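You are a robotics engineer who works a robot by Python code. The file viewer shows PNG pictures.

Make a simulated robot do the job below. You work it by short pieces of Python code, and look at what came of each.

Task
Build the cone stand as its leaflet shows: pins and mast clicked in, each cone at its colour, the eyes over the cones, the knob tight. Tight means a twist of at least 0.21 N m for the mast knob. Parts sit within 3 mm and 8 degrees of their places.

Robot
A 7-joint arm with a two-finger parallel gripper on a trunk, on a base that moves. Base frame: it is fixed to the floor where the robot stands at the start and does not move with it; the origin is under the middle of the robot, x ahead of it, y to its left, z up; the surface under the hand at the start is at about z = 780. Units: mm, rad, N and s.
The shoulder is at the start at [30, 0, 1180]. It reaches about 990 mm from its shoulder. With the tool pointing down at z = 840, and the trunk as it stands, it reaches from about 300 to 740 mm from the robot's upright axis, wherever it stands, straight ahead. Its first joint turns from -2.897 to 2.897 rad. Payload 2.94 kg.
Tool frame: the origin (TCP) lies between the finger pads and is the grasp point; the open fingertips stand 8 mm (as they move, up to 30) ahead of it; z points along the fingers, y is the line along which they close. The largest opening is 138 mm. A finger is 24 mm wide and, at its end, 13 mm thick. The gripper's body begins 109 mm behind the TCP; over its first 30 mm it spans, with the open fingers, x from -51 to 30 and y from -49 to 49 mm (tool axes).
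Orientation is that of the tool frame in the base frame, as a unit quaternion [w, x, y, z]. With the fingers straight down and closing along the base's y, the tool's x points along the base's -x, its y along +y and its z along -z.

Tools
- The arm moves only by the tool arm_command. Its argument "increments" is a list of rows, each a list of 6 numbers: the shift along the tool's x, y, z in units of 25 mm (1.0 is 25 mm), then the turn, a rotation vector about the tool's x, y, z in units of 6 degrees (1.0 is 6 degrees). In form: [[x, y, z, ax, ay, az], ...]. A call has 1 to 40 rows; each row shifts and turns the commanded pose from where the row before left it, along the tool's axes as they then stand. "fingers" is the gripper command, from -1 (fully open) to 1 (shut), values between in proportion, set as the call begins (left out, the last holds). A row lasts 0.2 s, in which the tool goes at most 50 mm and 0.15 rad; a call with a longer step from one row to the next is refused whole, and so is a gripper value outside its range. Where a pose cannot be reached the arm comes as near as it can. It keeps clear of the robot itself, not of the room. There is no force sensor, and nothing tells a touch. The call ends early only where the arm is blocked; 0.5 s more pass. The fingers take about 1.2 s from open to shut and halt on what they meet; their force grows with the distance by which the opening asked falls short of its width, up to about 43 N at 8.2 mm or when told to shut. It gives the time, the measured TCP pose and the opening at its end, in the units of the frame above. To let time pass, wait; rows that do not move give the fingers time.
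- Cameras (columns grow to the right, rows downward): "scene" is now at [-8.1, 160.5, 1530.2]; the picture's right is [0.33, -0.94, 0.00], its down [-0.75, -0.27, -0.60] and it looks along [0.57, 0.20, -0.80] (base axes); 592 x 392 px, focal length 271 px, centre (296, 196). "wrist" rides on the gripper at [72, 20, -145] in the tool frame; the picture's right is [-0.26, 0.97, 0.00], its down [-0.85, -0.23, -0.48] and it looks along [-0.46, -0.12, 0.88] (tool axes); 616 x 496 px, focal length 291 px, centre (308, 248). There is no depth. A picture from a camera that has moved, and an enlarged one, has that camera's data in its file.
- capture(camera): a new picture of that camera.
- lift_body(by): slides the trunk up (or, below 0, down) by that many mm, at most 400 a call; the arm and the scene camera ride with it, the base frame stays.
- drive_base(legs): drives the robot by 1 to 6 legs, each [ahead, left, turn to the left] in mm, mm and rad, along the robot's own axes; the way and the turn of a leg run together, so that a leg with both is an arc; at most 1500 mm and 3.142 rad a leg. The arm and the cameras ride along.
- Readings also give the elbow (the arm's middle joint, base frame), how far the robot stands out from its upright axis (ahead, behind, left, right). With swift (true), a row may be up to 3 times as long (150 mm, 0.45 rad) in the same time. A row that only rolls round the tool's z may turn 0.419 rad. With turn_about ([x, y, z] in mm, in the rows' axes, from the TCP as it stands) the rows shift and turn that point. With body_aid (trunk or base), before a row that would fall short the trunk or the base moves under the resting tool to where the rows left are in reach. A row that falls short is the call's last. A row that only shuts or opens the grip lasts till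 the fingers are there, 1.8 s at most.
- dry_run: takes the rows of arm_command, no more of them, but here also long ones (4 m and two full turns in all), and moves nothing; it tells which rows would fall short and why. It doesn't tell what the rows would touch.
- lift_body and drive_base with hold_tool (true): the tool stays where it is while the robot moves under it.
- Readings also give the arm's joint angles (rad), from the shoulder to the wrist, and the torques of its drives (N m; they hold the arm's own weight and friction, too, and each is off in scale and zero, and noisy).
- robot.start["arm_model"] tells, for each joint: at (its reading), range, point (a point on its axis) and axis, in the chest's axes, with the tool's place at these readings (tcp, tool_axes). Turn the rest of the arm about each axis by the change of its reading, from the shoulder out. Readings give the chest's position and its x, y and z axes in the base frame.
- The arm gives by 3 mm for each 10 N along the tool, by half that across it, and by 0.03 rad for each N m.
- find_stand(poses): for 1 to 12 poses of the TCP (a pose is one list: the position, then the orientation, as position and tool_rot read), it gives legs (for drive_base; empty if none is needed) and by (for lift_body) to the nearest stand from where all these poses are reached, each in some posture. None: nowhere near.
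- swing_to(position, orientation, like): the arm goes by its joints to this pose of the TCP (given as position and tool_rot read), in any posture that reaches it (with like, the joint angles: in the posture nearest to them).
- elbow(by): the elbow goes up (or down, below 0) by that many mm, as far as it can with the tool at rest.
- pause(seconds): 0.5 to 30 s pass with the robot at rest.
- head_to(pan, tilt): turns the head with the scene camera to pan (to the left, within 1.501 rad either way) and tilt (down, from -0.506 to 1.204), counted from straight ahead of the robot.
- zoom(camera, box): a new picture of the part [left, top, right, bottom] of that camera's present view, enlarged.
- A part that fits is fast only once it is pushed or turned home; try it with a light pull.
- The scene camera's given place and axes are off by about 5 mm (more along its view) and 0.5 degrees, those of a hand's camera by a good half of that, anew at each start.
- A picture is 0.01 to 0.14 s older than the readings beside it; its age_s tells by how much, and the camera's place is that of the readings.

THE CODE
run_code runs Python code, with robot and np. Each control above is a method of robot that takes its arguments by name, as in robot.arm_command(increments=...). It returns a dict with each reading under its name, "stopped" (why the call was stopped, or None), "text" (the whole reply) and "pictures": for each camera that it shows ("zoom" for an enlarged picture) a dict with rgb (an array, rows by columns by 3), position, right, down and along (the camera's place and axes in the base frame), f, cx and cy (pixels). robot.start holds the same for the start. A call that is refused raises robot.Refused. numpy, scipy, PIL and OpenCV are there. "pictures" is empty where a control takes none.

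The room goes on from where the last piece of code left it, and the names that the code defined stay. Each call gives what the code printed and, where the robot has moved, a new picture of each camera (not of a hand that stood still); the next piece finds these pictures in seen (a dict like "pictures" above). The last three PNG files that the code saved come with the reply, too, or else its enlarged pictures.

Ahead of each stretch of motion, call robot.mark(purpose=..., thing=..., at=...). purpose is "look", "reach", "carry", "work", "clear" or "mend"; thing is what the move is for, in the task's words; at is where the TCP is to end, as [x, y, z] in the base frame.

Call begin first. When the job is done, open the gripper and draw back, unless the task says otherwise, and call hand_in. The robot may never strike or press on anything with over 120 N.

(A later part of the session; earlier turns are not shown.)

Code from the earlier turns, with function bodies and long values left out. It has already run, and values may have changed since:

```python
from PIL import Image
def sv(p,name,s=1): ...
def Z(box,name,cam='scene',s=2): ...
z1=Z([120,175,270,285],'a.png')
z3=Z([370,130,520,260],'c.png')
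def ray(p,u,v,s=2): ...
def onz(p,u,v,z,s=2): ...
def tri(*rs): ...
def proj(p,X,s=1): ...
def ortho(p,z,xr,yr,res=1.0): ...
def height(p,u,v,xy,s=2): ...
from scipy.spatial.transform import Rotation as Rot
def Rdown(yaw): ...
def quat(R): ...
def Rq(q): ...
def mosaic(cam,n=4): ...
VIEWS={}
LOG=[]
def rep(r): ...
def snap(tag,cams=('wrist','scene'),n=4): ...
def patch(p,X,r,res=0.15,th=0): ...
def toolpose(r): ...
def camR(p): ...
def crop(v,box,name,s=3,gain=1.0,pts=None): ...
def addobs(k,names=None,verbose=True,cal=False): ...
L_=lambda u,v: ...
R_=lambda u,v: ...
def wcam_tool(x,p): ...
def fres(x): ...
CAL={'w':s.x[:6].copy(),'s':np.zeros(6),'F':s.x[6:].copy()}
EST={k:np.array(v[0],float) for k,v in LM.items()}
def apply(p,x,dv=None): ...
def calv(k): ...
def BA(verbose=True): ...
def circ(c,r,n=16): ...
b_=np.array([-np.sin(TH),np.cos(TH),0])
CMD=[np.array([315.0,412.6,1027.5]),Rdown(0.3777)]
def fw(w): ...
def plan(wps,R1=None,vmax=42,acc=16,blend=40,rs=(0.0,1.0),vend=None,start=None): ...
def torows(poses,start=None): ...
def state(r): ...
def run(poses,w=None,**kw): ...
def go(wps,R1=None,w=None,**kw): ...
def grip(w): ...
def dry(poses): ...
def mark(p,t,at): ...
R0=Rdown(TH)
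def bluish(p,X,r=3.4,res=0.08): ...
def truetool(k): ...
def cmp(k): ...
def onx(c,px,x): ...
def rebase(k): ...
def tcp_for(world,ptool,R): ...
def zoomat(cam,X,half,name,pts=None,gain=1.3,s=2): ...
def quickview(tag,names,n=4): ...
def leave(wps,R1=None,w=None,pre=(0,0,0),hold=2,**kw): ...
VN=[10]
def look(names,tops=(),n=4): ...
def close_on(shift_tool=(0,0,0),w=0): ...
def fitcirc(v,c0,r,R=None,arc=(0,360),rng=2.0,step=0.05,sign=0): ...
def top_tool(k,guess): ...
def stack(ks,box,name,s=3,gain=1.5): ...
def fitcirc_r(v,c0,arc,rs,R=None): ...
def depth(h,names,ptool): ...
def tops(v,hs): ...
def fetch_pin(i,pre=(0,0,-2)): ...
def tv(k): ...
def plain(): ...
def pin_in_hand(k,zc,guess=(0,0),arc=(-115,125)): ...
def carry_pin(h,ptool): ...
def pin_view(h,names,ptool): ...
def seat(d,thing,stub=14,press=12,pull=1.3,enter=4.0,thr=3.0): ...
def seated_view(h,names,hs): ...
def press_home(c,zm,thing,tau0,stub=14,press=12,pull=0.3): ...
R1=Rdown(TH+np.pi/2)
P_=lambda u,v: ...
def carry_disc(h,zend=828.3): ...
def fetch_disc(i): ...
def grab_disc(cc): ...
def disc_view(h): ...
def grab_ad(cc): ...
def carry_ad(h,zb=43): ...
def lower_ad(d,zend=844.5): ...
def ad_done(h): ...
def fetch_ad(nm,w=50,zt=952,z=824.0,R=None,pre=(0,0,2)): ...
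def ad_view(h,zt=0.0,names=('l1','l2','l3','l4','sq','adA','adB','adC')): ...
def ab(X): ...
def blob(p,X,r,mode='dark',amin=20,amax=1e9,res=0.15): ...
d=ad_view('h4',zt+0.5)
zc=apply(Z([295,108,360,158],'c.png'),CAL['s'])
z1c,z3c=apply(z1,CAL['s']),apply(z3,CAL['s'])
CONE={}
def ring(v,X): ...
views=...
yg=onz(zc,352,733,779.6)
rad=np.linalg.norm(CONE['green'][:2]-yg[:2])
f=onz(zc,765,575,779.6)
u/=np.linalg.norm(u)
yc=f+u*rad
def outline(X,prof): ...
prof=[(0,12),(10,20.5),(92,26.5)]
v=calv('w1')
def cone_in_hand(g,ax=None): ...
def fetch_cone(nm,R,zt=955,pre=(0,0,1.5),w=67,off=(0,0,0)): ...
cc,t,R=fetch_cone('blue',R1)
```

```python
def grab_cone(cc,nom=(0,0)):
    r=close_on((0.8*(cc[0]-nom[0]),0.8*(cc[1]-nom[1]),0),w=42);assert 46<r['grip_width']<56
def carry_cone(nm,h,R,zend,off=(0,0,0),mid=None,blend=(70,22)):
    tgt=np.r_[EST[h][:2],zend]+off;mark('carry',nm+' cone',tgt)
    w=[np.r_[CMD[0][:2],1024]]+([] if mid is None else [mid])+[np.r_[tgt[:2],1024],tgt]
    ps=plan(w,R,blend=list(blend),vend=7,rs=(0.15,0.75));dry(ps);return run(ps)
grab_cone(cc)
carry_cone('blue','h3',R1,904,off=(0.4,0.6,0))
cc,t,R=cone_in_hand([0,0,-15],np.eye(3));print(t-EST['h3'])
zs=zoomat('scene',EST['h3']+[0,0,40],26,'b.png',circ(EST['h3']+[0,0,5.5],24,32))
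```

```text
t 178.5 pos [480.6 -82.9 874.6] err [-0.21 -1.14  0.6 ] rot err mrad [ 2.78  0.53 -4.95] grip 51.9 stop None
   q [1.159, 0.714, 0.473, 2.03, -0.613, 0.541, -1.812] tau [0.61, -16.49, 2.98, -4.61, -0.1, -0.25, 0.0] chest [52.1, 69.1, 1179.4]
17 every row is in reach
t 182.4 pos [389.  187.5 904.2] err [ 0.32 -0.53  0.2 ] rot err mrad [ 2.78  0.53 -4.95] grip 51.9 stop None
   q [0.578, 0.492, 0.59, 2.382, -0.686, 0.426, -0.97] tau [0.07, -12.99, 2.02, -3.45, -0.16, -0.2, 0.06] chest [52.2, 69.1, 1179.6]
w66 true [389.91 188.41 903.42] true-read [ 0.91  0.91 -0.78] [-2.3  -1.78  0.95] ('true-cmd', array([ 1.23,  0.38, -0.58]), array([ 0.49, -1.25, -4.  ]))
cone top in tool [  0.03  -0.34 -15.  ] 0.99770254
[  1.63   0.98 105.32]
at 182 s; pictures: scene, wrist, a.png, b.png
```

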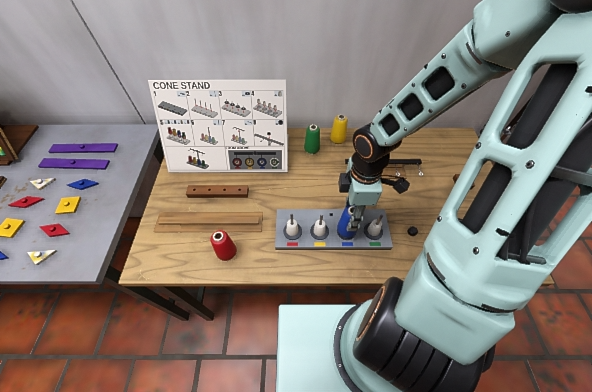

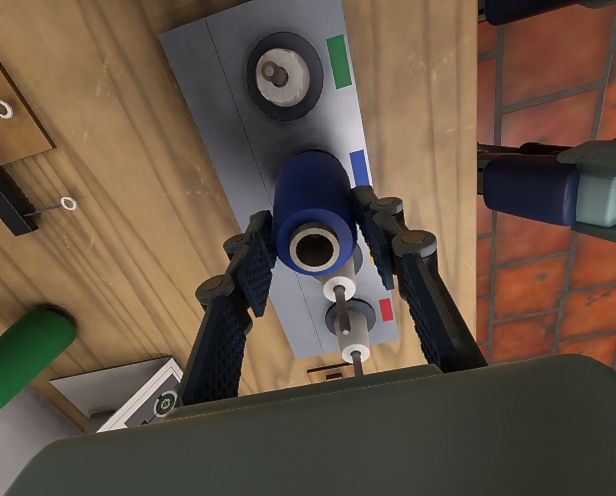

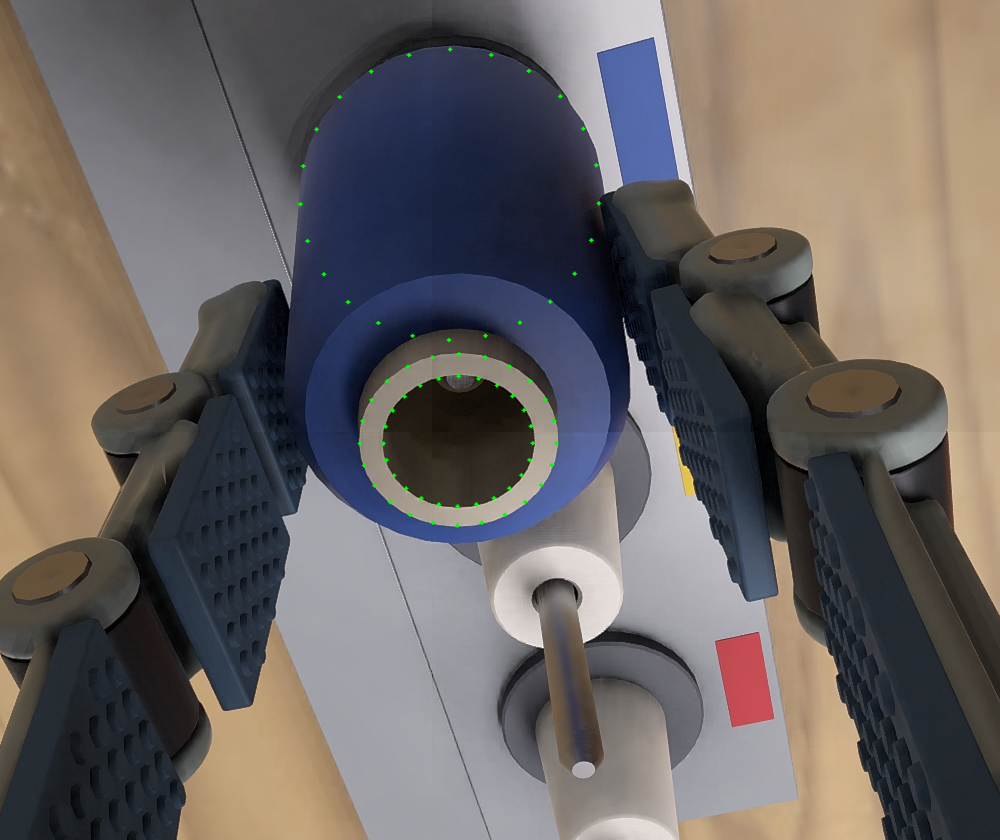

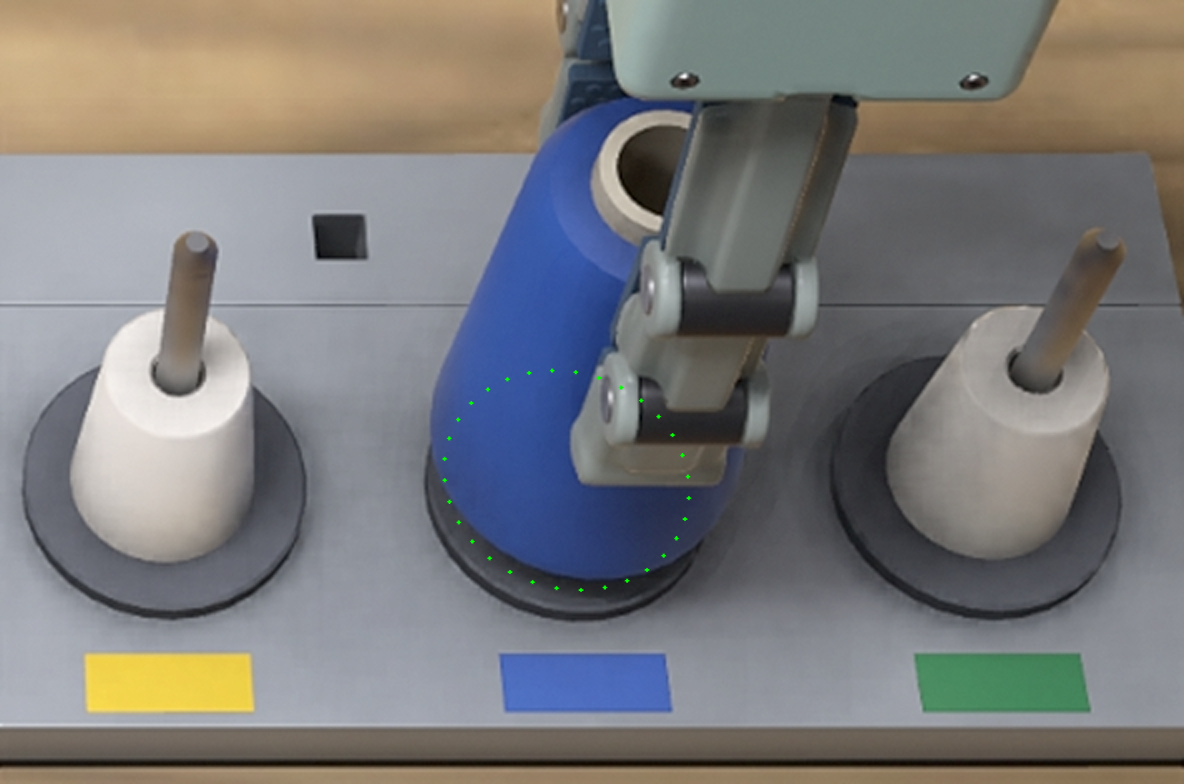

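```python
c=CMD[0]+[-0.9,-0.6,0]
r=run([(np.r_[c[:2],z],R1) for z in (902,899,897)])
v,t,R=look(['l1','l3','l4']);print(t-EST['h3'])
c_=tv('w%d'%(VN[0]-1));cc,sc=fitcirc(c_,[0,0,-15],9.5,None,rng=3,sign=1);print(cc,t+R@cc-EST['h3'])
zs=zoomat('scene',EST['h3']+[0,0,40],26,'b.png',circ(EST['h3']+[0,0,5.5],24,32))
```

```text
t 183.3 pos [387.9 186.4 900.3] err [ 0.12 -1.03  3.3 ] rot err mrad [ 3.31 -2.25 -4.95] grip 51.9 stop None
   q [0.562, 0.501, 0.569, 2.388, -0.703, 0.41, -0.955] tau [-0.2, -8.51, 1.45, -2.91, -0.17, -0.47, 0.04] chest [51.6, 68.8, 1179.8]
w67 ['l1', 'l4']
w67 true [387.53 186.86 899.6 ] true-read [-0.37  0.46 -0.7 ] [-3.03  0.02  2.08] ('true-cmd', array([-0.25, -0.57,  2.6 ]), array([ 0.28, -2.24, -2.87]))
[ -0.87  -0.59 101.71]
[  0.02  -0.33 -15.  ] [ -0.59  -0.5  116.71]
at 183 s; pictures: scene, wrist, b.png
```

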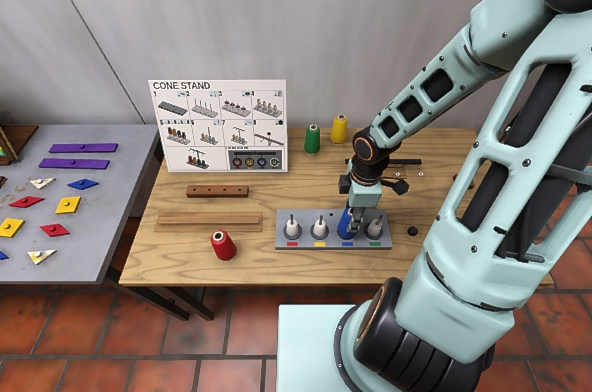

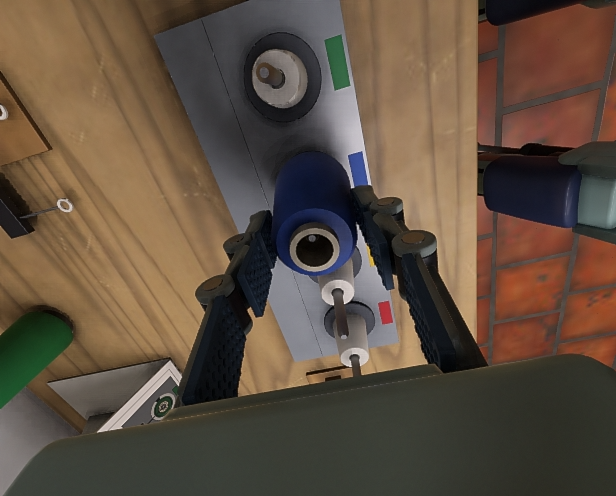

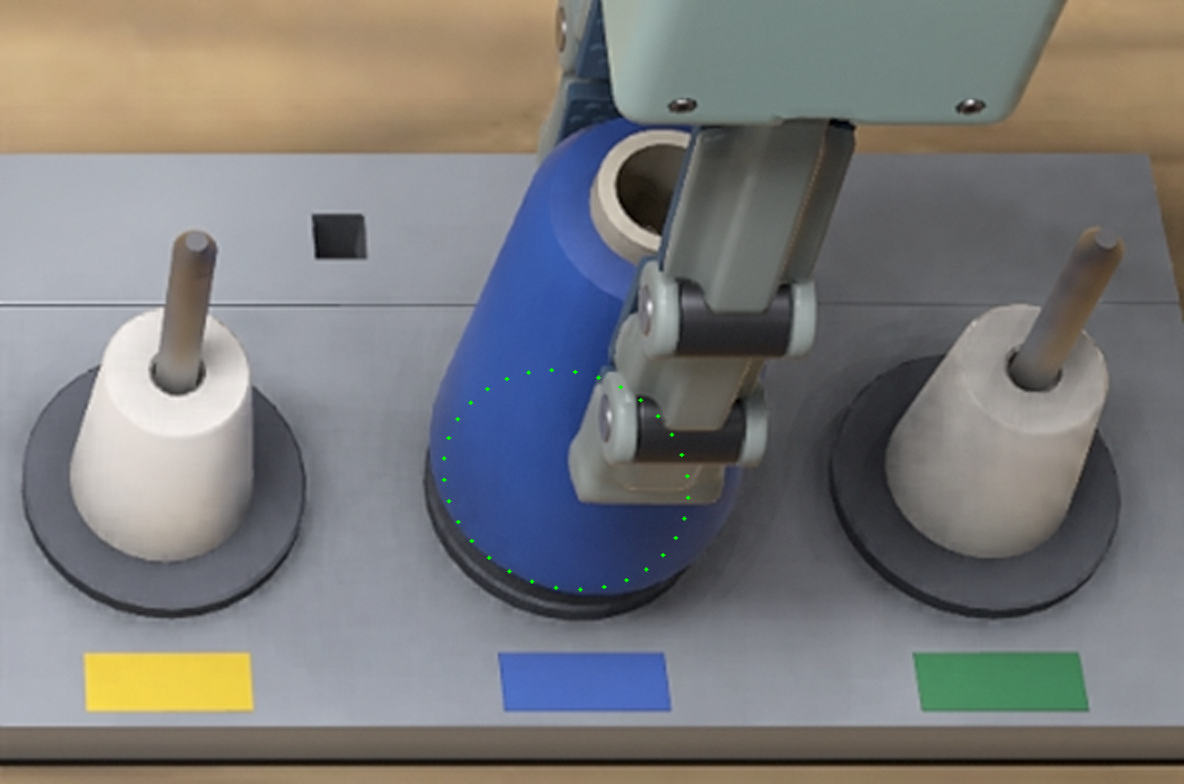

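```python
TL=np.radians(13)
Ry=Rot.from_rotvec(-TL*b_).as_matrix()@R0
Pc=np.r_[CONE['yellow'][:2],890-37];tgt=Pc-20*Ry[:,2]
s0_=CMD[0]+[0,0,2.5]
ps=[(s0_,CMD[1])]*2+plan([np.r_[CMD[0][:2],968],np.r_[tgt[:2],955],tgt],Ry,start=(s0_,CMD[1]),blend=[22,26],vend=12,rs=(0.12,0.8))
dry(ps);mark('reach','yellow cone',tgt);r=run(ps,65)
cc,t,R=cone_in_hand(CONE['yellow']);print(Ry.T@(CONE['yellow']-tgt))
zs=zoomat('scene',CONE['yellow'],25,'b.png')
```

```text
21 every row is in reach
t 187.8 pos [762.3 322.5 874.4] err [-1.6  -1.71  1.91] rot err mrad [-2.03 -2.   -0.1 ] grip 64.9 stop None
   q [0.145, 1.185, 0.241, 0.932, -0.286, 0.824, 0.098] tau [0.63, -25.99, 1.41, -7.18, -0.17, -0.57, 0.04] chest [52.3, 69.6, 1178.7]
w68 true [761.3  322.7  872.45] true-read [-1.    0.2  -1.95] [-1.3   1.91  2.37] ('true-cmd', array([-2.61, -1.51, -0.04]), array([-3.33, -0.09,  2.28]))
cone top in tool [ -7.23   1.4  -16.35] 0.8783862
[ -8.32  -0.   -16.05]
at 188 s; pictures: scene, wrist, a.png, b.png
```

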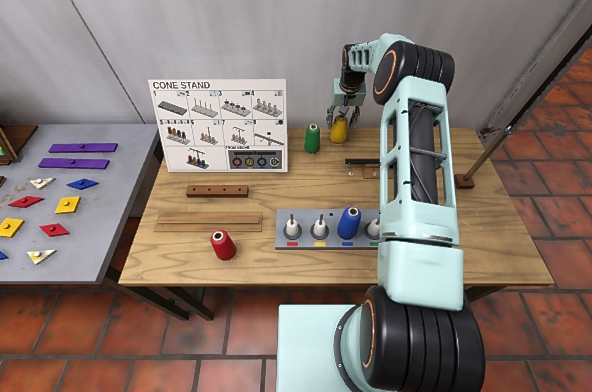

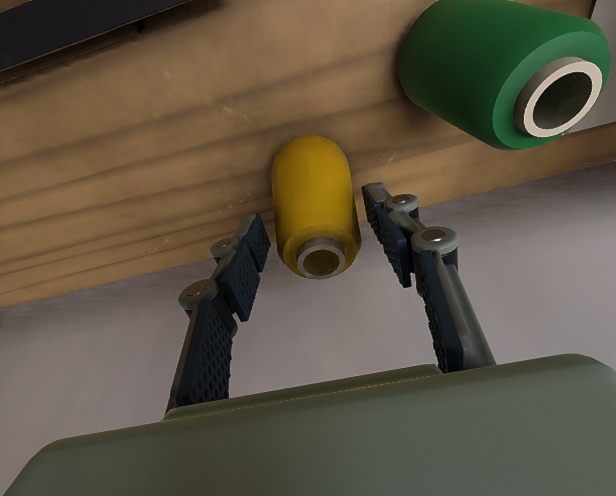

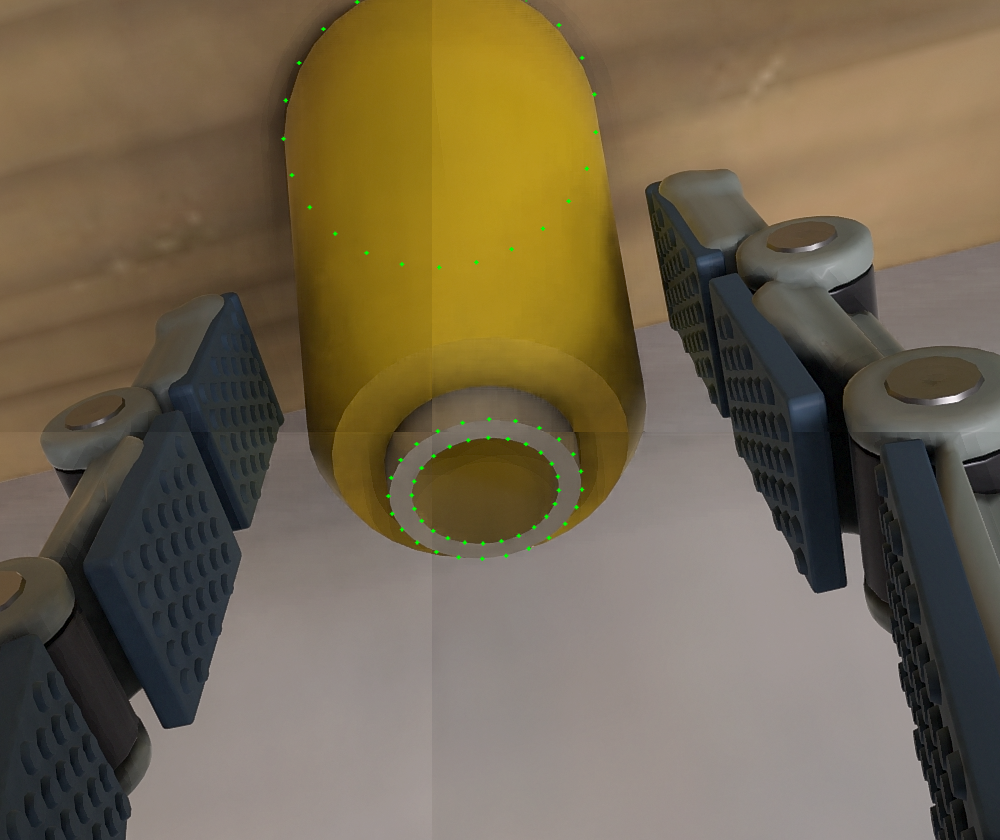

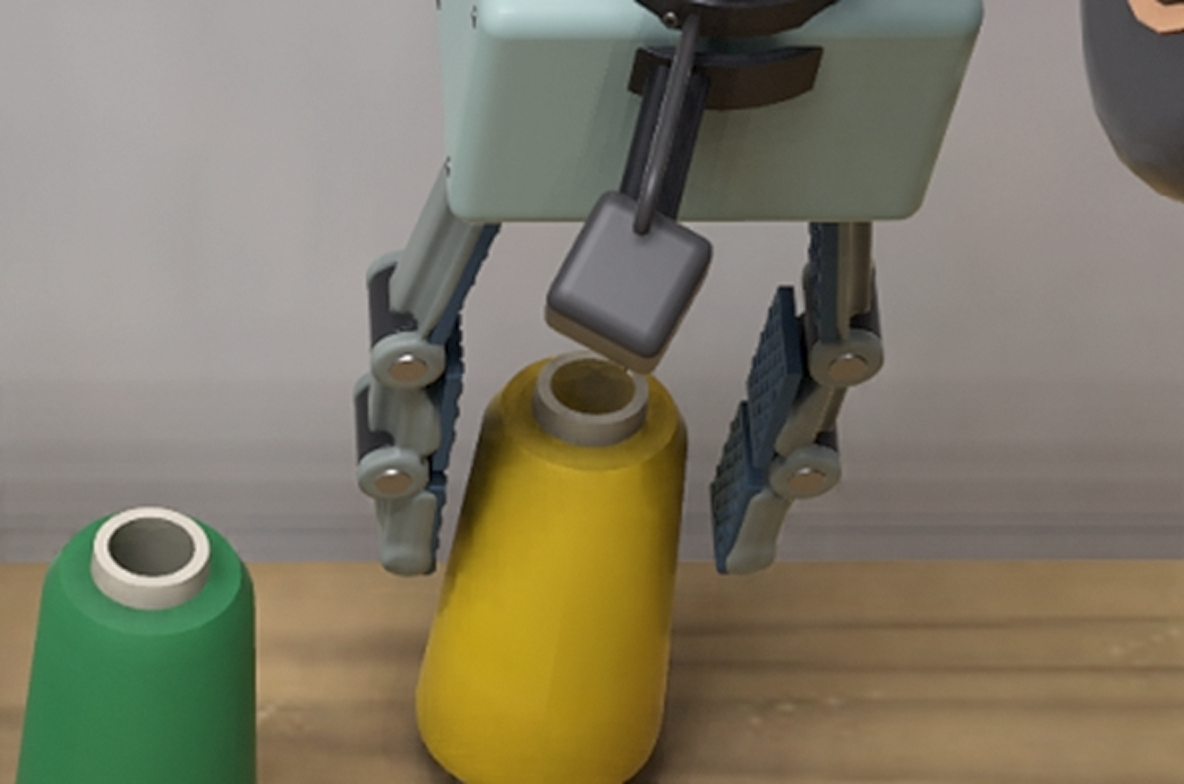

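```python
grab_cone(cc,nom=(-7.2,0))
Ry2=Rot.from_euler('z',np.pi/2).as_matrix()@Ry
ct=np.array([-7.2,0.0,-16.3]);tg=EST['h2']+[0,0,120.5]-Ry2@ct
carry_cone('yellow','h2',Ry2,tg[2],off=np.r_[(tg-EST['h2'])[:2]+[0.3,0.4],0],blend=(80,22))
def cone_set_view(h,g,ax,names):
    v,t,R=look(names);k='w%d'%(VN[0]-1);c=tv(k);Rc=R.T@R0
    cc,sc=fitcirc(c,g,9.5,Rc,rng=4,sign=1);top=t+R@cc-EST[h]
    az=np.degrees(np.arctan2(*(Rc.T@np.array([1.,0,0]))[1::-1]))
    cb,sc2=fitcirc(c,cc+Rc[:,2]*98,30,Rc,arc=(az-60,az+70),rng=4);bot=t+R@cb-EST[h]
    print('top-hole',top,round(float(sc),2),'foot-hole',bot,round(float(sc2),1))
    pts=np.concatenate([circ([0,0,0],r,24)@Rc.T+q for q,r in [(cc,9.5),(cb,30)]])
    crop(c,[800,460,1800,1300],'a.png',1.0,1.3,proj(c,pts))
    zoomat('scene',EST[h]+[0,0,50],26,'b.png',np.r_[circ(EST[h]+[0,0,6+12],30,32),circ(EST[h]+[0,0,116.5],12.5)]);return top,bot
top,bot=cone_set_view('h2',ct,None,['l1','l2','l3','l4','sq'])
```

```text
t 188.9 pos [764.3 324.3 873.5] err [ 0.78 -0.96  1.01] rot err mrad [-3.98 -2.37 -0.32] grip 49.6 stop None
   q [0.14, 1.187, 0.239, 0.925, -0.288, 0.827, 0.099] tau [0.62, -25.85, 1.73, -7.41, -0.09, -0.45, 0.02] chest [52.3, 69.6, 1178.7]
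23 every row is in reach
t 193.8 pos [361.6 259.2 900.8] err [ 1.11  0.09 -0.05] rot err mrad [ 2.67 -0.71 -1.37] grip 49.6 stop None
   q [0.63, 0.565, 0.702, 2.382, -0.398, 0.332, -1.199] tau [0.14, -12.85, 3.46, -3.55, 0.09, -0.17, 0.02] chest [52.4, 69.6, 1179.0]
w69 ['sq', 'l2']
w69 true [360.86 258.6  900.45] true-read [-0.74 -0.6  -0.35] [-2.95 -1.19  1.6 ] ('true-cmd', array([ 0.36, -0.51, -0.4 ]), array([-0.28, -1.9 ,  0.23]))
top-hole [  0.66   0.12 120.36] 1.0 foot-hole [ 0.   -0.03 22.35] 6.1
at 194 s; pictures: scene, wrist, a.png, b.png
```

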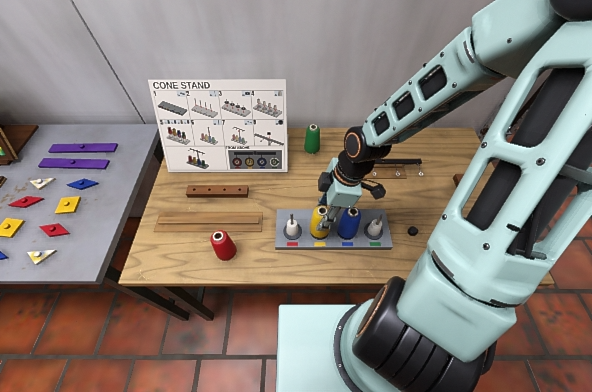

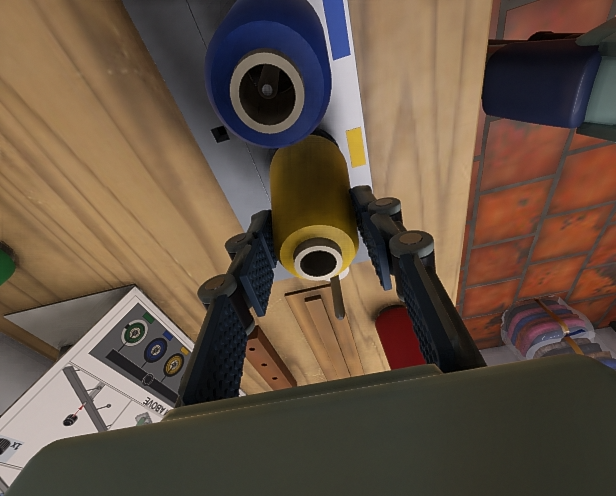

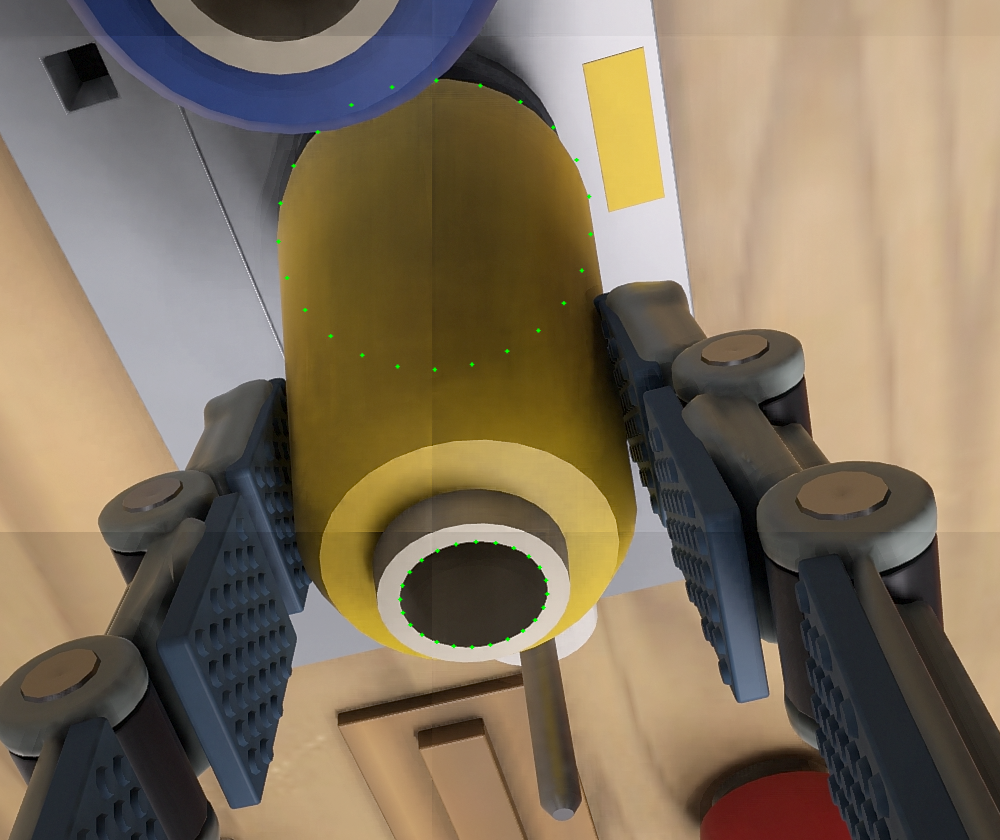

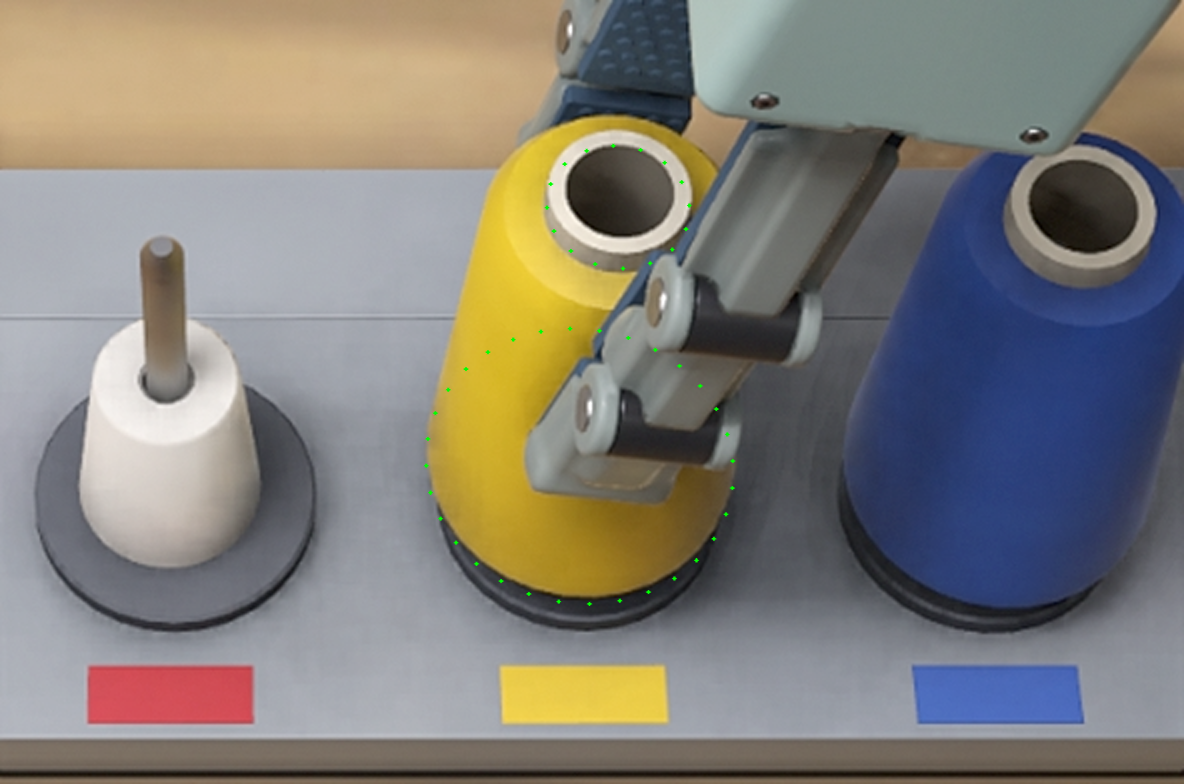

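```python
def set_down(top,bot,zs=116.7):
    e=0.5*(top+bot);c=CMD[0]-np.r_[0.8*e[:2],0];dz=top[2]-zs+1.8;tau0=LOG[-1]['joint torques'][1]
    r=run([(c-[0,0,dz*f],CMD[1]) for f in (0.35,0.75,1.0)]);print('dtau',r['joint torques'][1]-tau0);return r['joint torques'][1]-tau0
dt=set_down(top,bot)
assert dt>1.0
cc,t,R=fetch_cone('red',R1,zt=968,pre=(0,0,1.8))
```

```text
t 194.6 pos [360.6 259.5 899.8] err [0.37 0.42 4.41] rot err mrad [ 3.06 -3.66 -0.57] grip 49.6 stop None
   q [0.62, 0.571, 0.691, 2.382, -0.405, 0.321, -1.196] tau [1.14, -9.2, 0.93, -2.73, -0.34, -0.21, -0.04] chest [51.0, 68.6, 1179.6]
dtau 3.6500000000000004
t 198.1 pos [206.2 492.  875. ] err [ 1.33 -0.22  1.  ] rot err mrad [-0.   -0.   -2.17] grip 67.2 stop None
   q [-0.489, 0.721, 0.492, 2.03, -0.642, 0.548, -0.129] tau [0.67, -17.35, 3.05, -4.02, -0.14, -0.18, 0.05] chest [53.1, 68.4, 1180.3]
w70 true [206.14 491.9  873.65] true-read [-0.06 -0.1  -1.35] [-0.74  1.26  2.31] ('true-cmd', array([ 1.27, -0.32, -0.35]), array([-0.74,  1.26,  0.14]))
cone top in tool [ -0.27   0.8  -16.35] 0.9881548
at 198 s; pictures: scene, wrist, a.png
```

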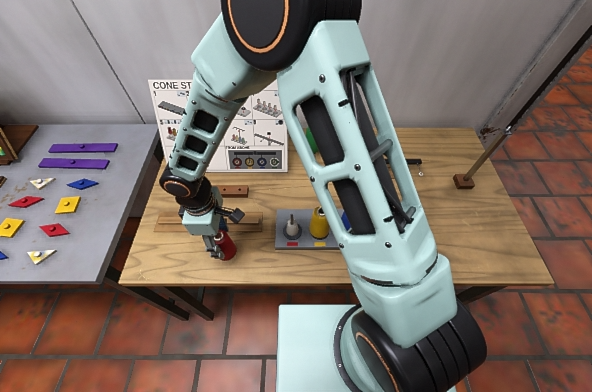

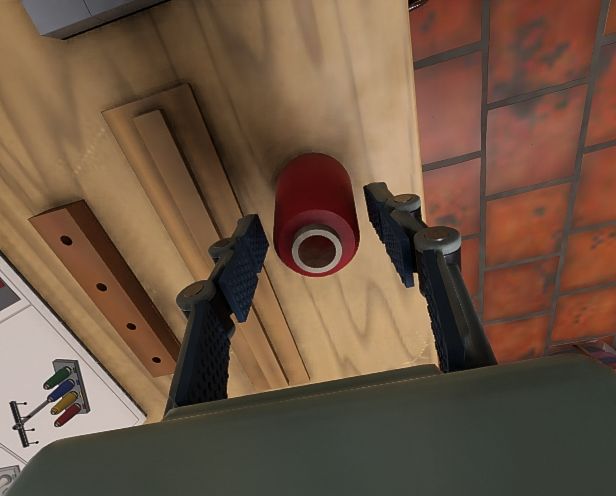

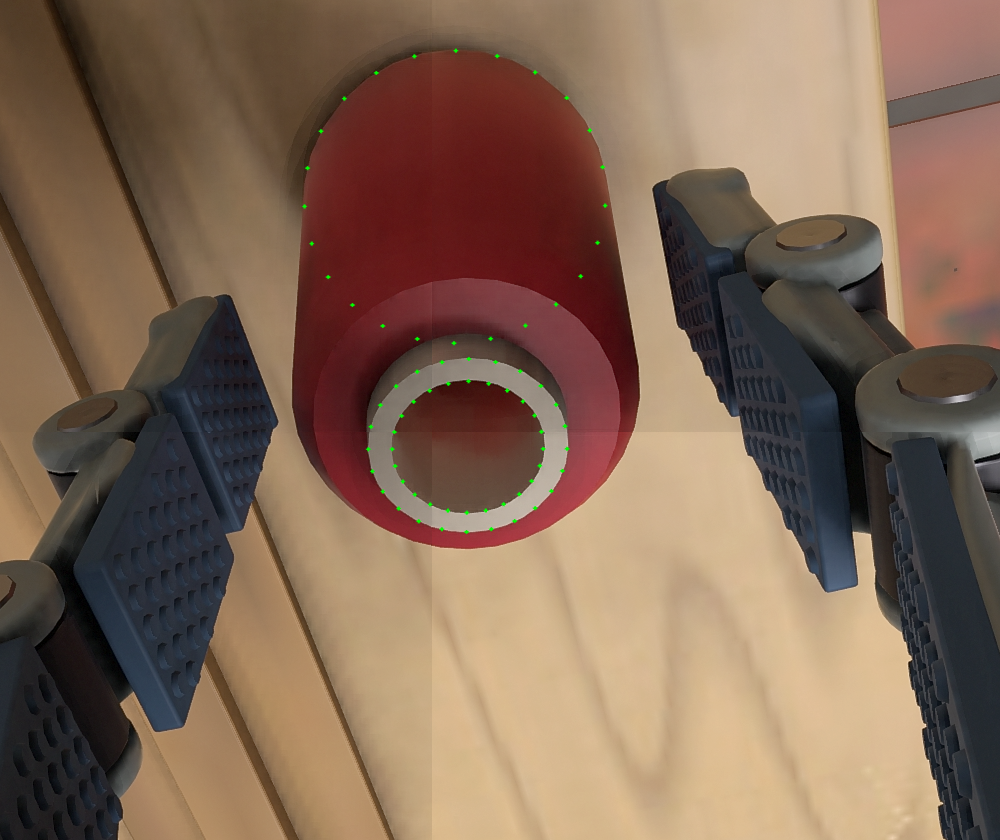

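```python
grab_cone(cc)
carry_cone('red','h1',R1,902.0,off=(0.0,0.6,0),blend=(70,22))
top,bot=cone_set_view('h1',[0,0,-16],None,['l1','l2','sq'])
```

```text
t 199.4 pos [206.  492.5 874.8] err [1.8  0.32 0.8 ] rot err mrad [-0.   -0.   -2.17] grip 50.9 stop None
   q [-0.49, 0.721, 0.492, 2.026, -0.641, 0.55, -0.127] tau [0.54, -16.97, 3.21, -4.55, -0.13, -0.27, 0.01] chest [53.1, 68.4, 1180.3]
15 every row is in reach
t 202.9 pos [329.  336.8 902.3] err [-0.61 -0.03  0.3 ] rot err mrad [-0.    0.   -2.17] grip 50.9 stop None
   q [0.009, 0.522, 0.485, 2.283, -0.564, 0.45, -0.63] tau [0.27, -13.4, 1.63, -4.22, -0.21, -0.18, 0.06] chest [53.2, 68.5, 1180.7]
w71 ['sq', 'l2']
w71 true [329.08 336.72 901.9 ] true-read [ 0.08 -0.08 -0.4 ] [-0.86  1.05  2.43] ('true-cmd', array([-0.53, -0.11, -0.1 ]), array([-0.86,  1.05,  0.26]))
top-hole [ -0.43   0.91 120.45] 0.99 foot-hole [-0.86  0.58 22.44] 7.6
at 203 s; pictures: scene, wrist, a.png, b.png
```

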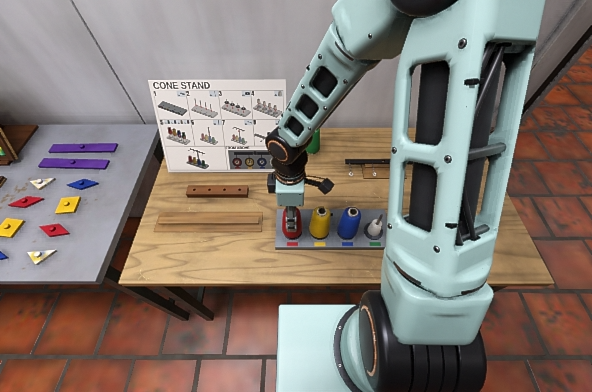

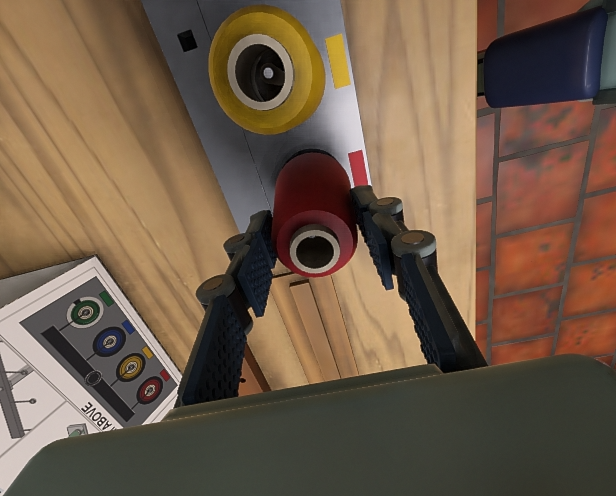

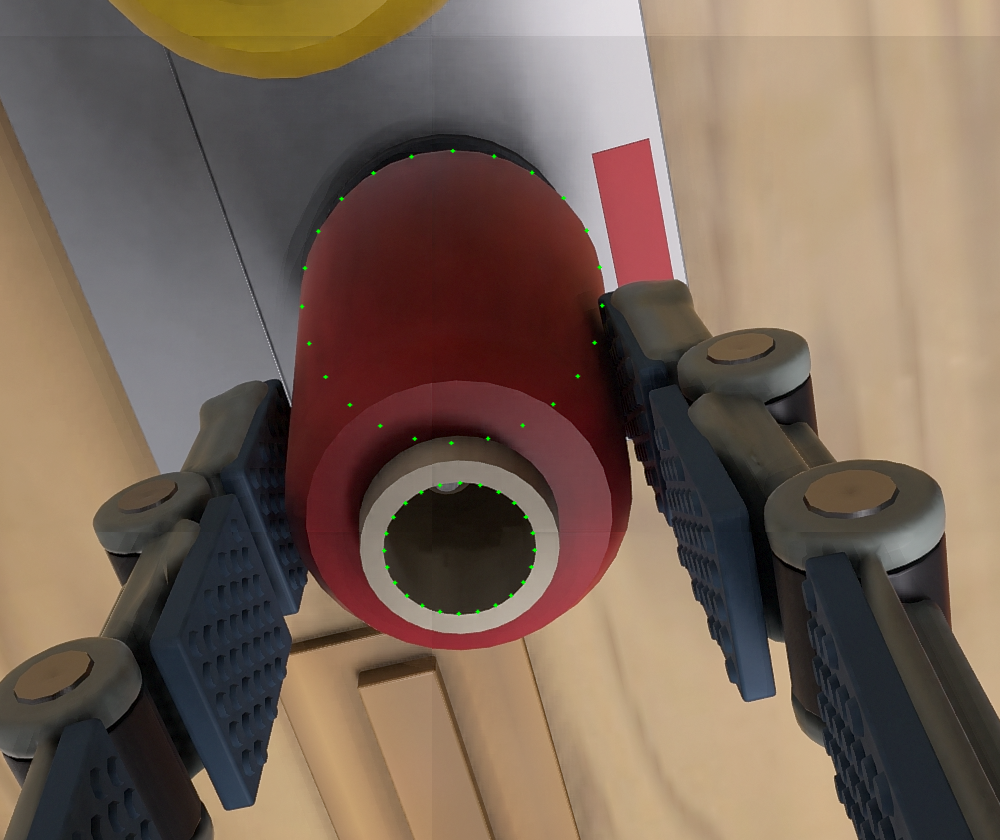

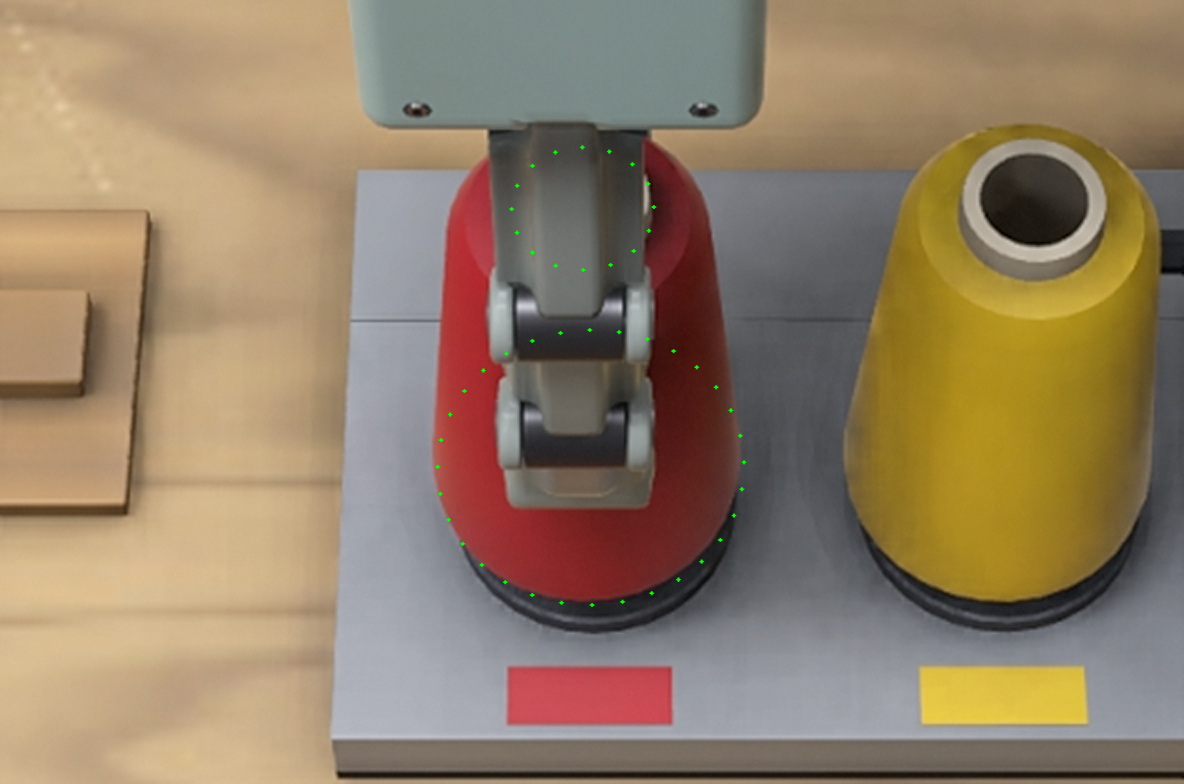

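```python
dt=set_down(top,bot)
assert dt>1.0
tgt=np.r_[CONE['green'][:2],874.0];s0_=CMD[0]+[0,0,1.8]
dry([(s0_,CMD[1])]*2+plan([np.r_[CMD[0][:2],968],np.r_[tgt[:2],968],tgt,tgt+[0,0,150]],R1,start=(s0_,CMD[1])))
```

```text
t 203.6 pos [329.1 335.9 899.2] err [-1.03 -0.34  2.75] rot err mrad [ 1.06 -5.55 -1.05] grip 50.9 stop None
   q [0.0, 0.527, 0.473, 2.285, -0.574, 0.438, -0.621] tau [0.19, -9.66, 1.22, -3.34, -0.16, -0.68, -0.05] chest [51.6, 67.9, 1179.1]
dtau 3.74
19 every row is in reach
at 204 s; pictures: scene, wrist
```

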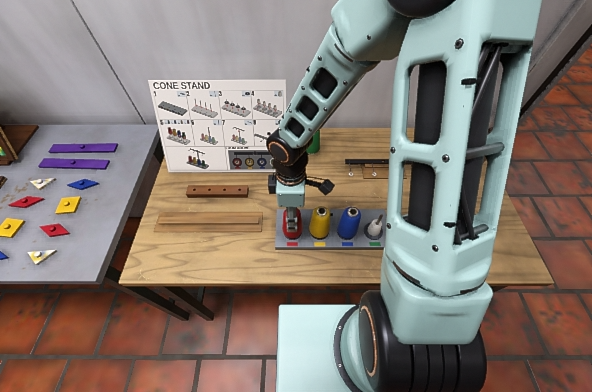

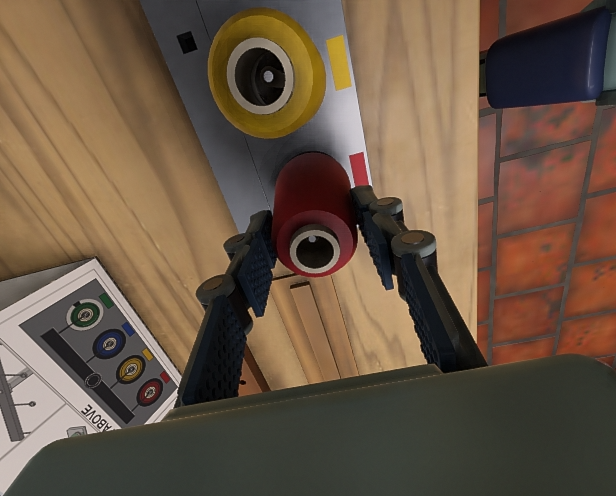

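```python
rr=robot.dry_run(increments=torows([(s0_,CMD[1])]*2+plan([np.r_[CMD[0][:2],968],np.r_[tgt[:2],968],tgt,tgt+[0,0,150]],R1,start=(s0_,CMD[1]))))
assert 'every row is in reach' in rr['text']
cc,t,R=fetch_cone('green',R1,zt=968,pre=(0,0,1.8),off=(1.0,0.5,0))
```

```text
t 207.5 pos [681.8 399.2 875.8] err [-0.29 -1.29  1.8 ] rot err mrad [ 1.06 -5.55 -1.05] grip 67.4 stop None
   q [0.068, 1.271, 0.485, 0.791, -0.508, 1.164, -1.265] tau [0.5, -26.15, 2.73, -6.57, -0.14, -0.21, 0.08] chest [52.1, 68.3, 1178.8]
w72 true [681.65 399.85 874.84] true-read [-0.15  0.65 -0.96] [-1.47  3.09  1.61] ('true-cmd', array([-0.44, -0.64,  0.84]), array([-0.41, -2.47,  0.56]))
cone top in tool [ -0.98   0.36 -15.16] 0.9986759
at 207 s; pictures: scene, wrist, a.png
```

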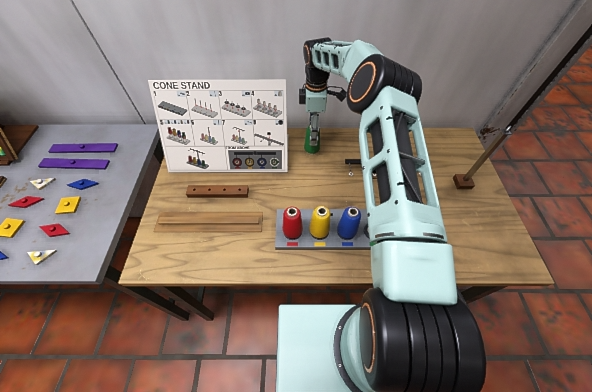

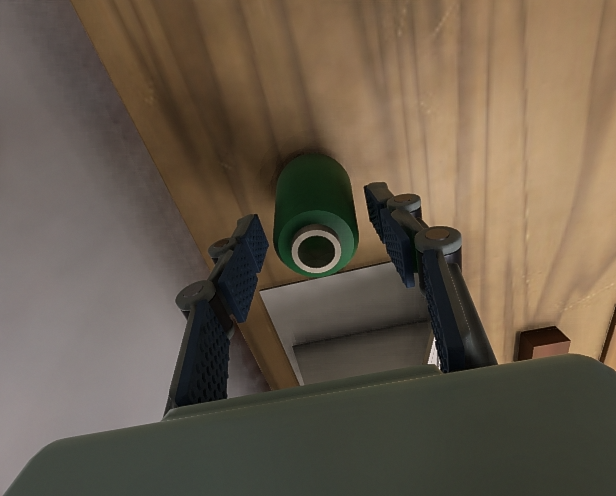

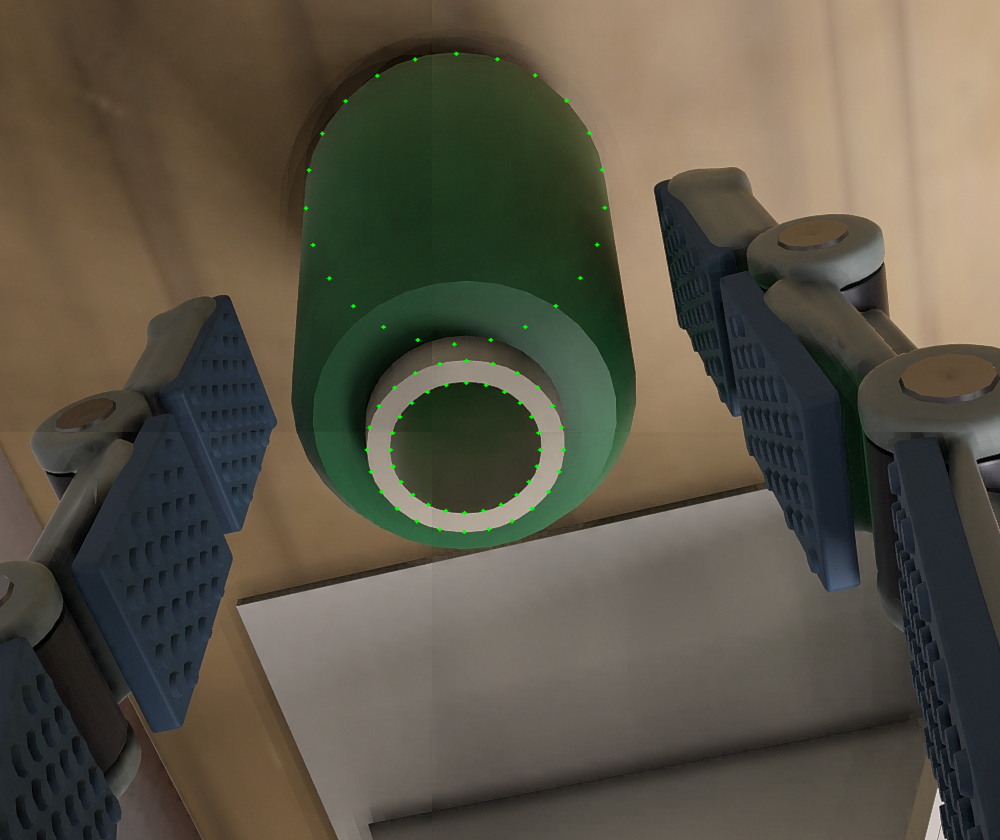

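```python
grab_cone(cc)
carry_cone('green','h4',R1,902.8,off=(0.2,0.4,0),blend=(85,22))
top,bot=cone_set_view('h4',[0,0,-15.3],None,['l3','l4','sq'])
```

```text
t 208.8 pos [682.8 399.4 874.9] err [ 1.26 -1.71  0.9 ] rot err mrad [-0.6  -4.43 -2.17] grip 50.6 stop None
   q [0.065, 1.271, 0.485, 0.791, -0.508, 1.164, -1.264] tau [0.0, -25.72, 3.37, -6.27, 0.14, -0.26, 0.05] chest [52.1, 68.2, 1178.8]
19 every row is in reach
t 213.0 pos [419.4 114.6 904.1] err [1.29 1.08 1.3 ] rot err mrad [ 1.06 -5.55 -1.05] grip 50.6 stop None
   q [0.688, 0.482, 0.452, 2.346, -0.538, 0.405, -1.347] tau [0.36, -12.75, 1.31, -4.21, -0.1, -0.02, -0.04] chest [51.7, 68.1, 1179.0]
w73 ['sq']
w73 true [417.81 114.35 902.11] true-read [-1.59 -0.25 -1.99] [-2.15  2.49  0.6 ] ('true-cmd', array([-0.29,  0.83, -0.69]), array([-1.09, -3.06, -0.44]))
top-hole [ -0.23   2.19 119.8 ] 1.0 foot-hole [-0.5   1.98 21.79] 6.3
at 213 s; pictures: scene, wrist, a.png, b.png
```

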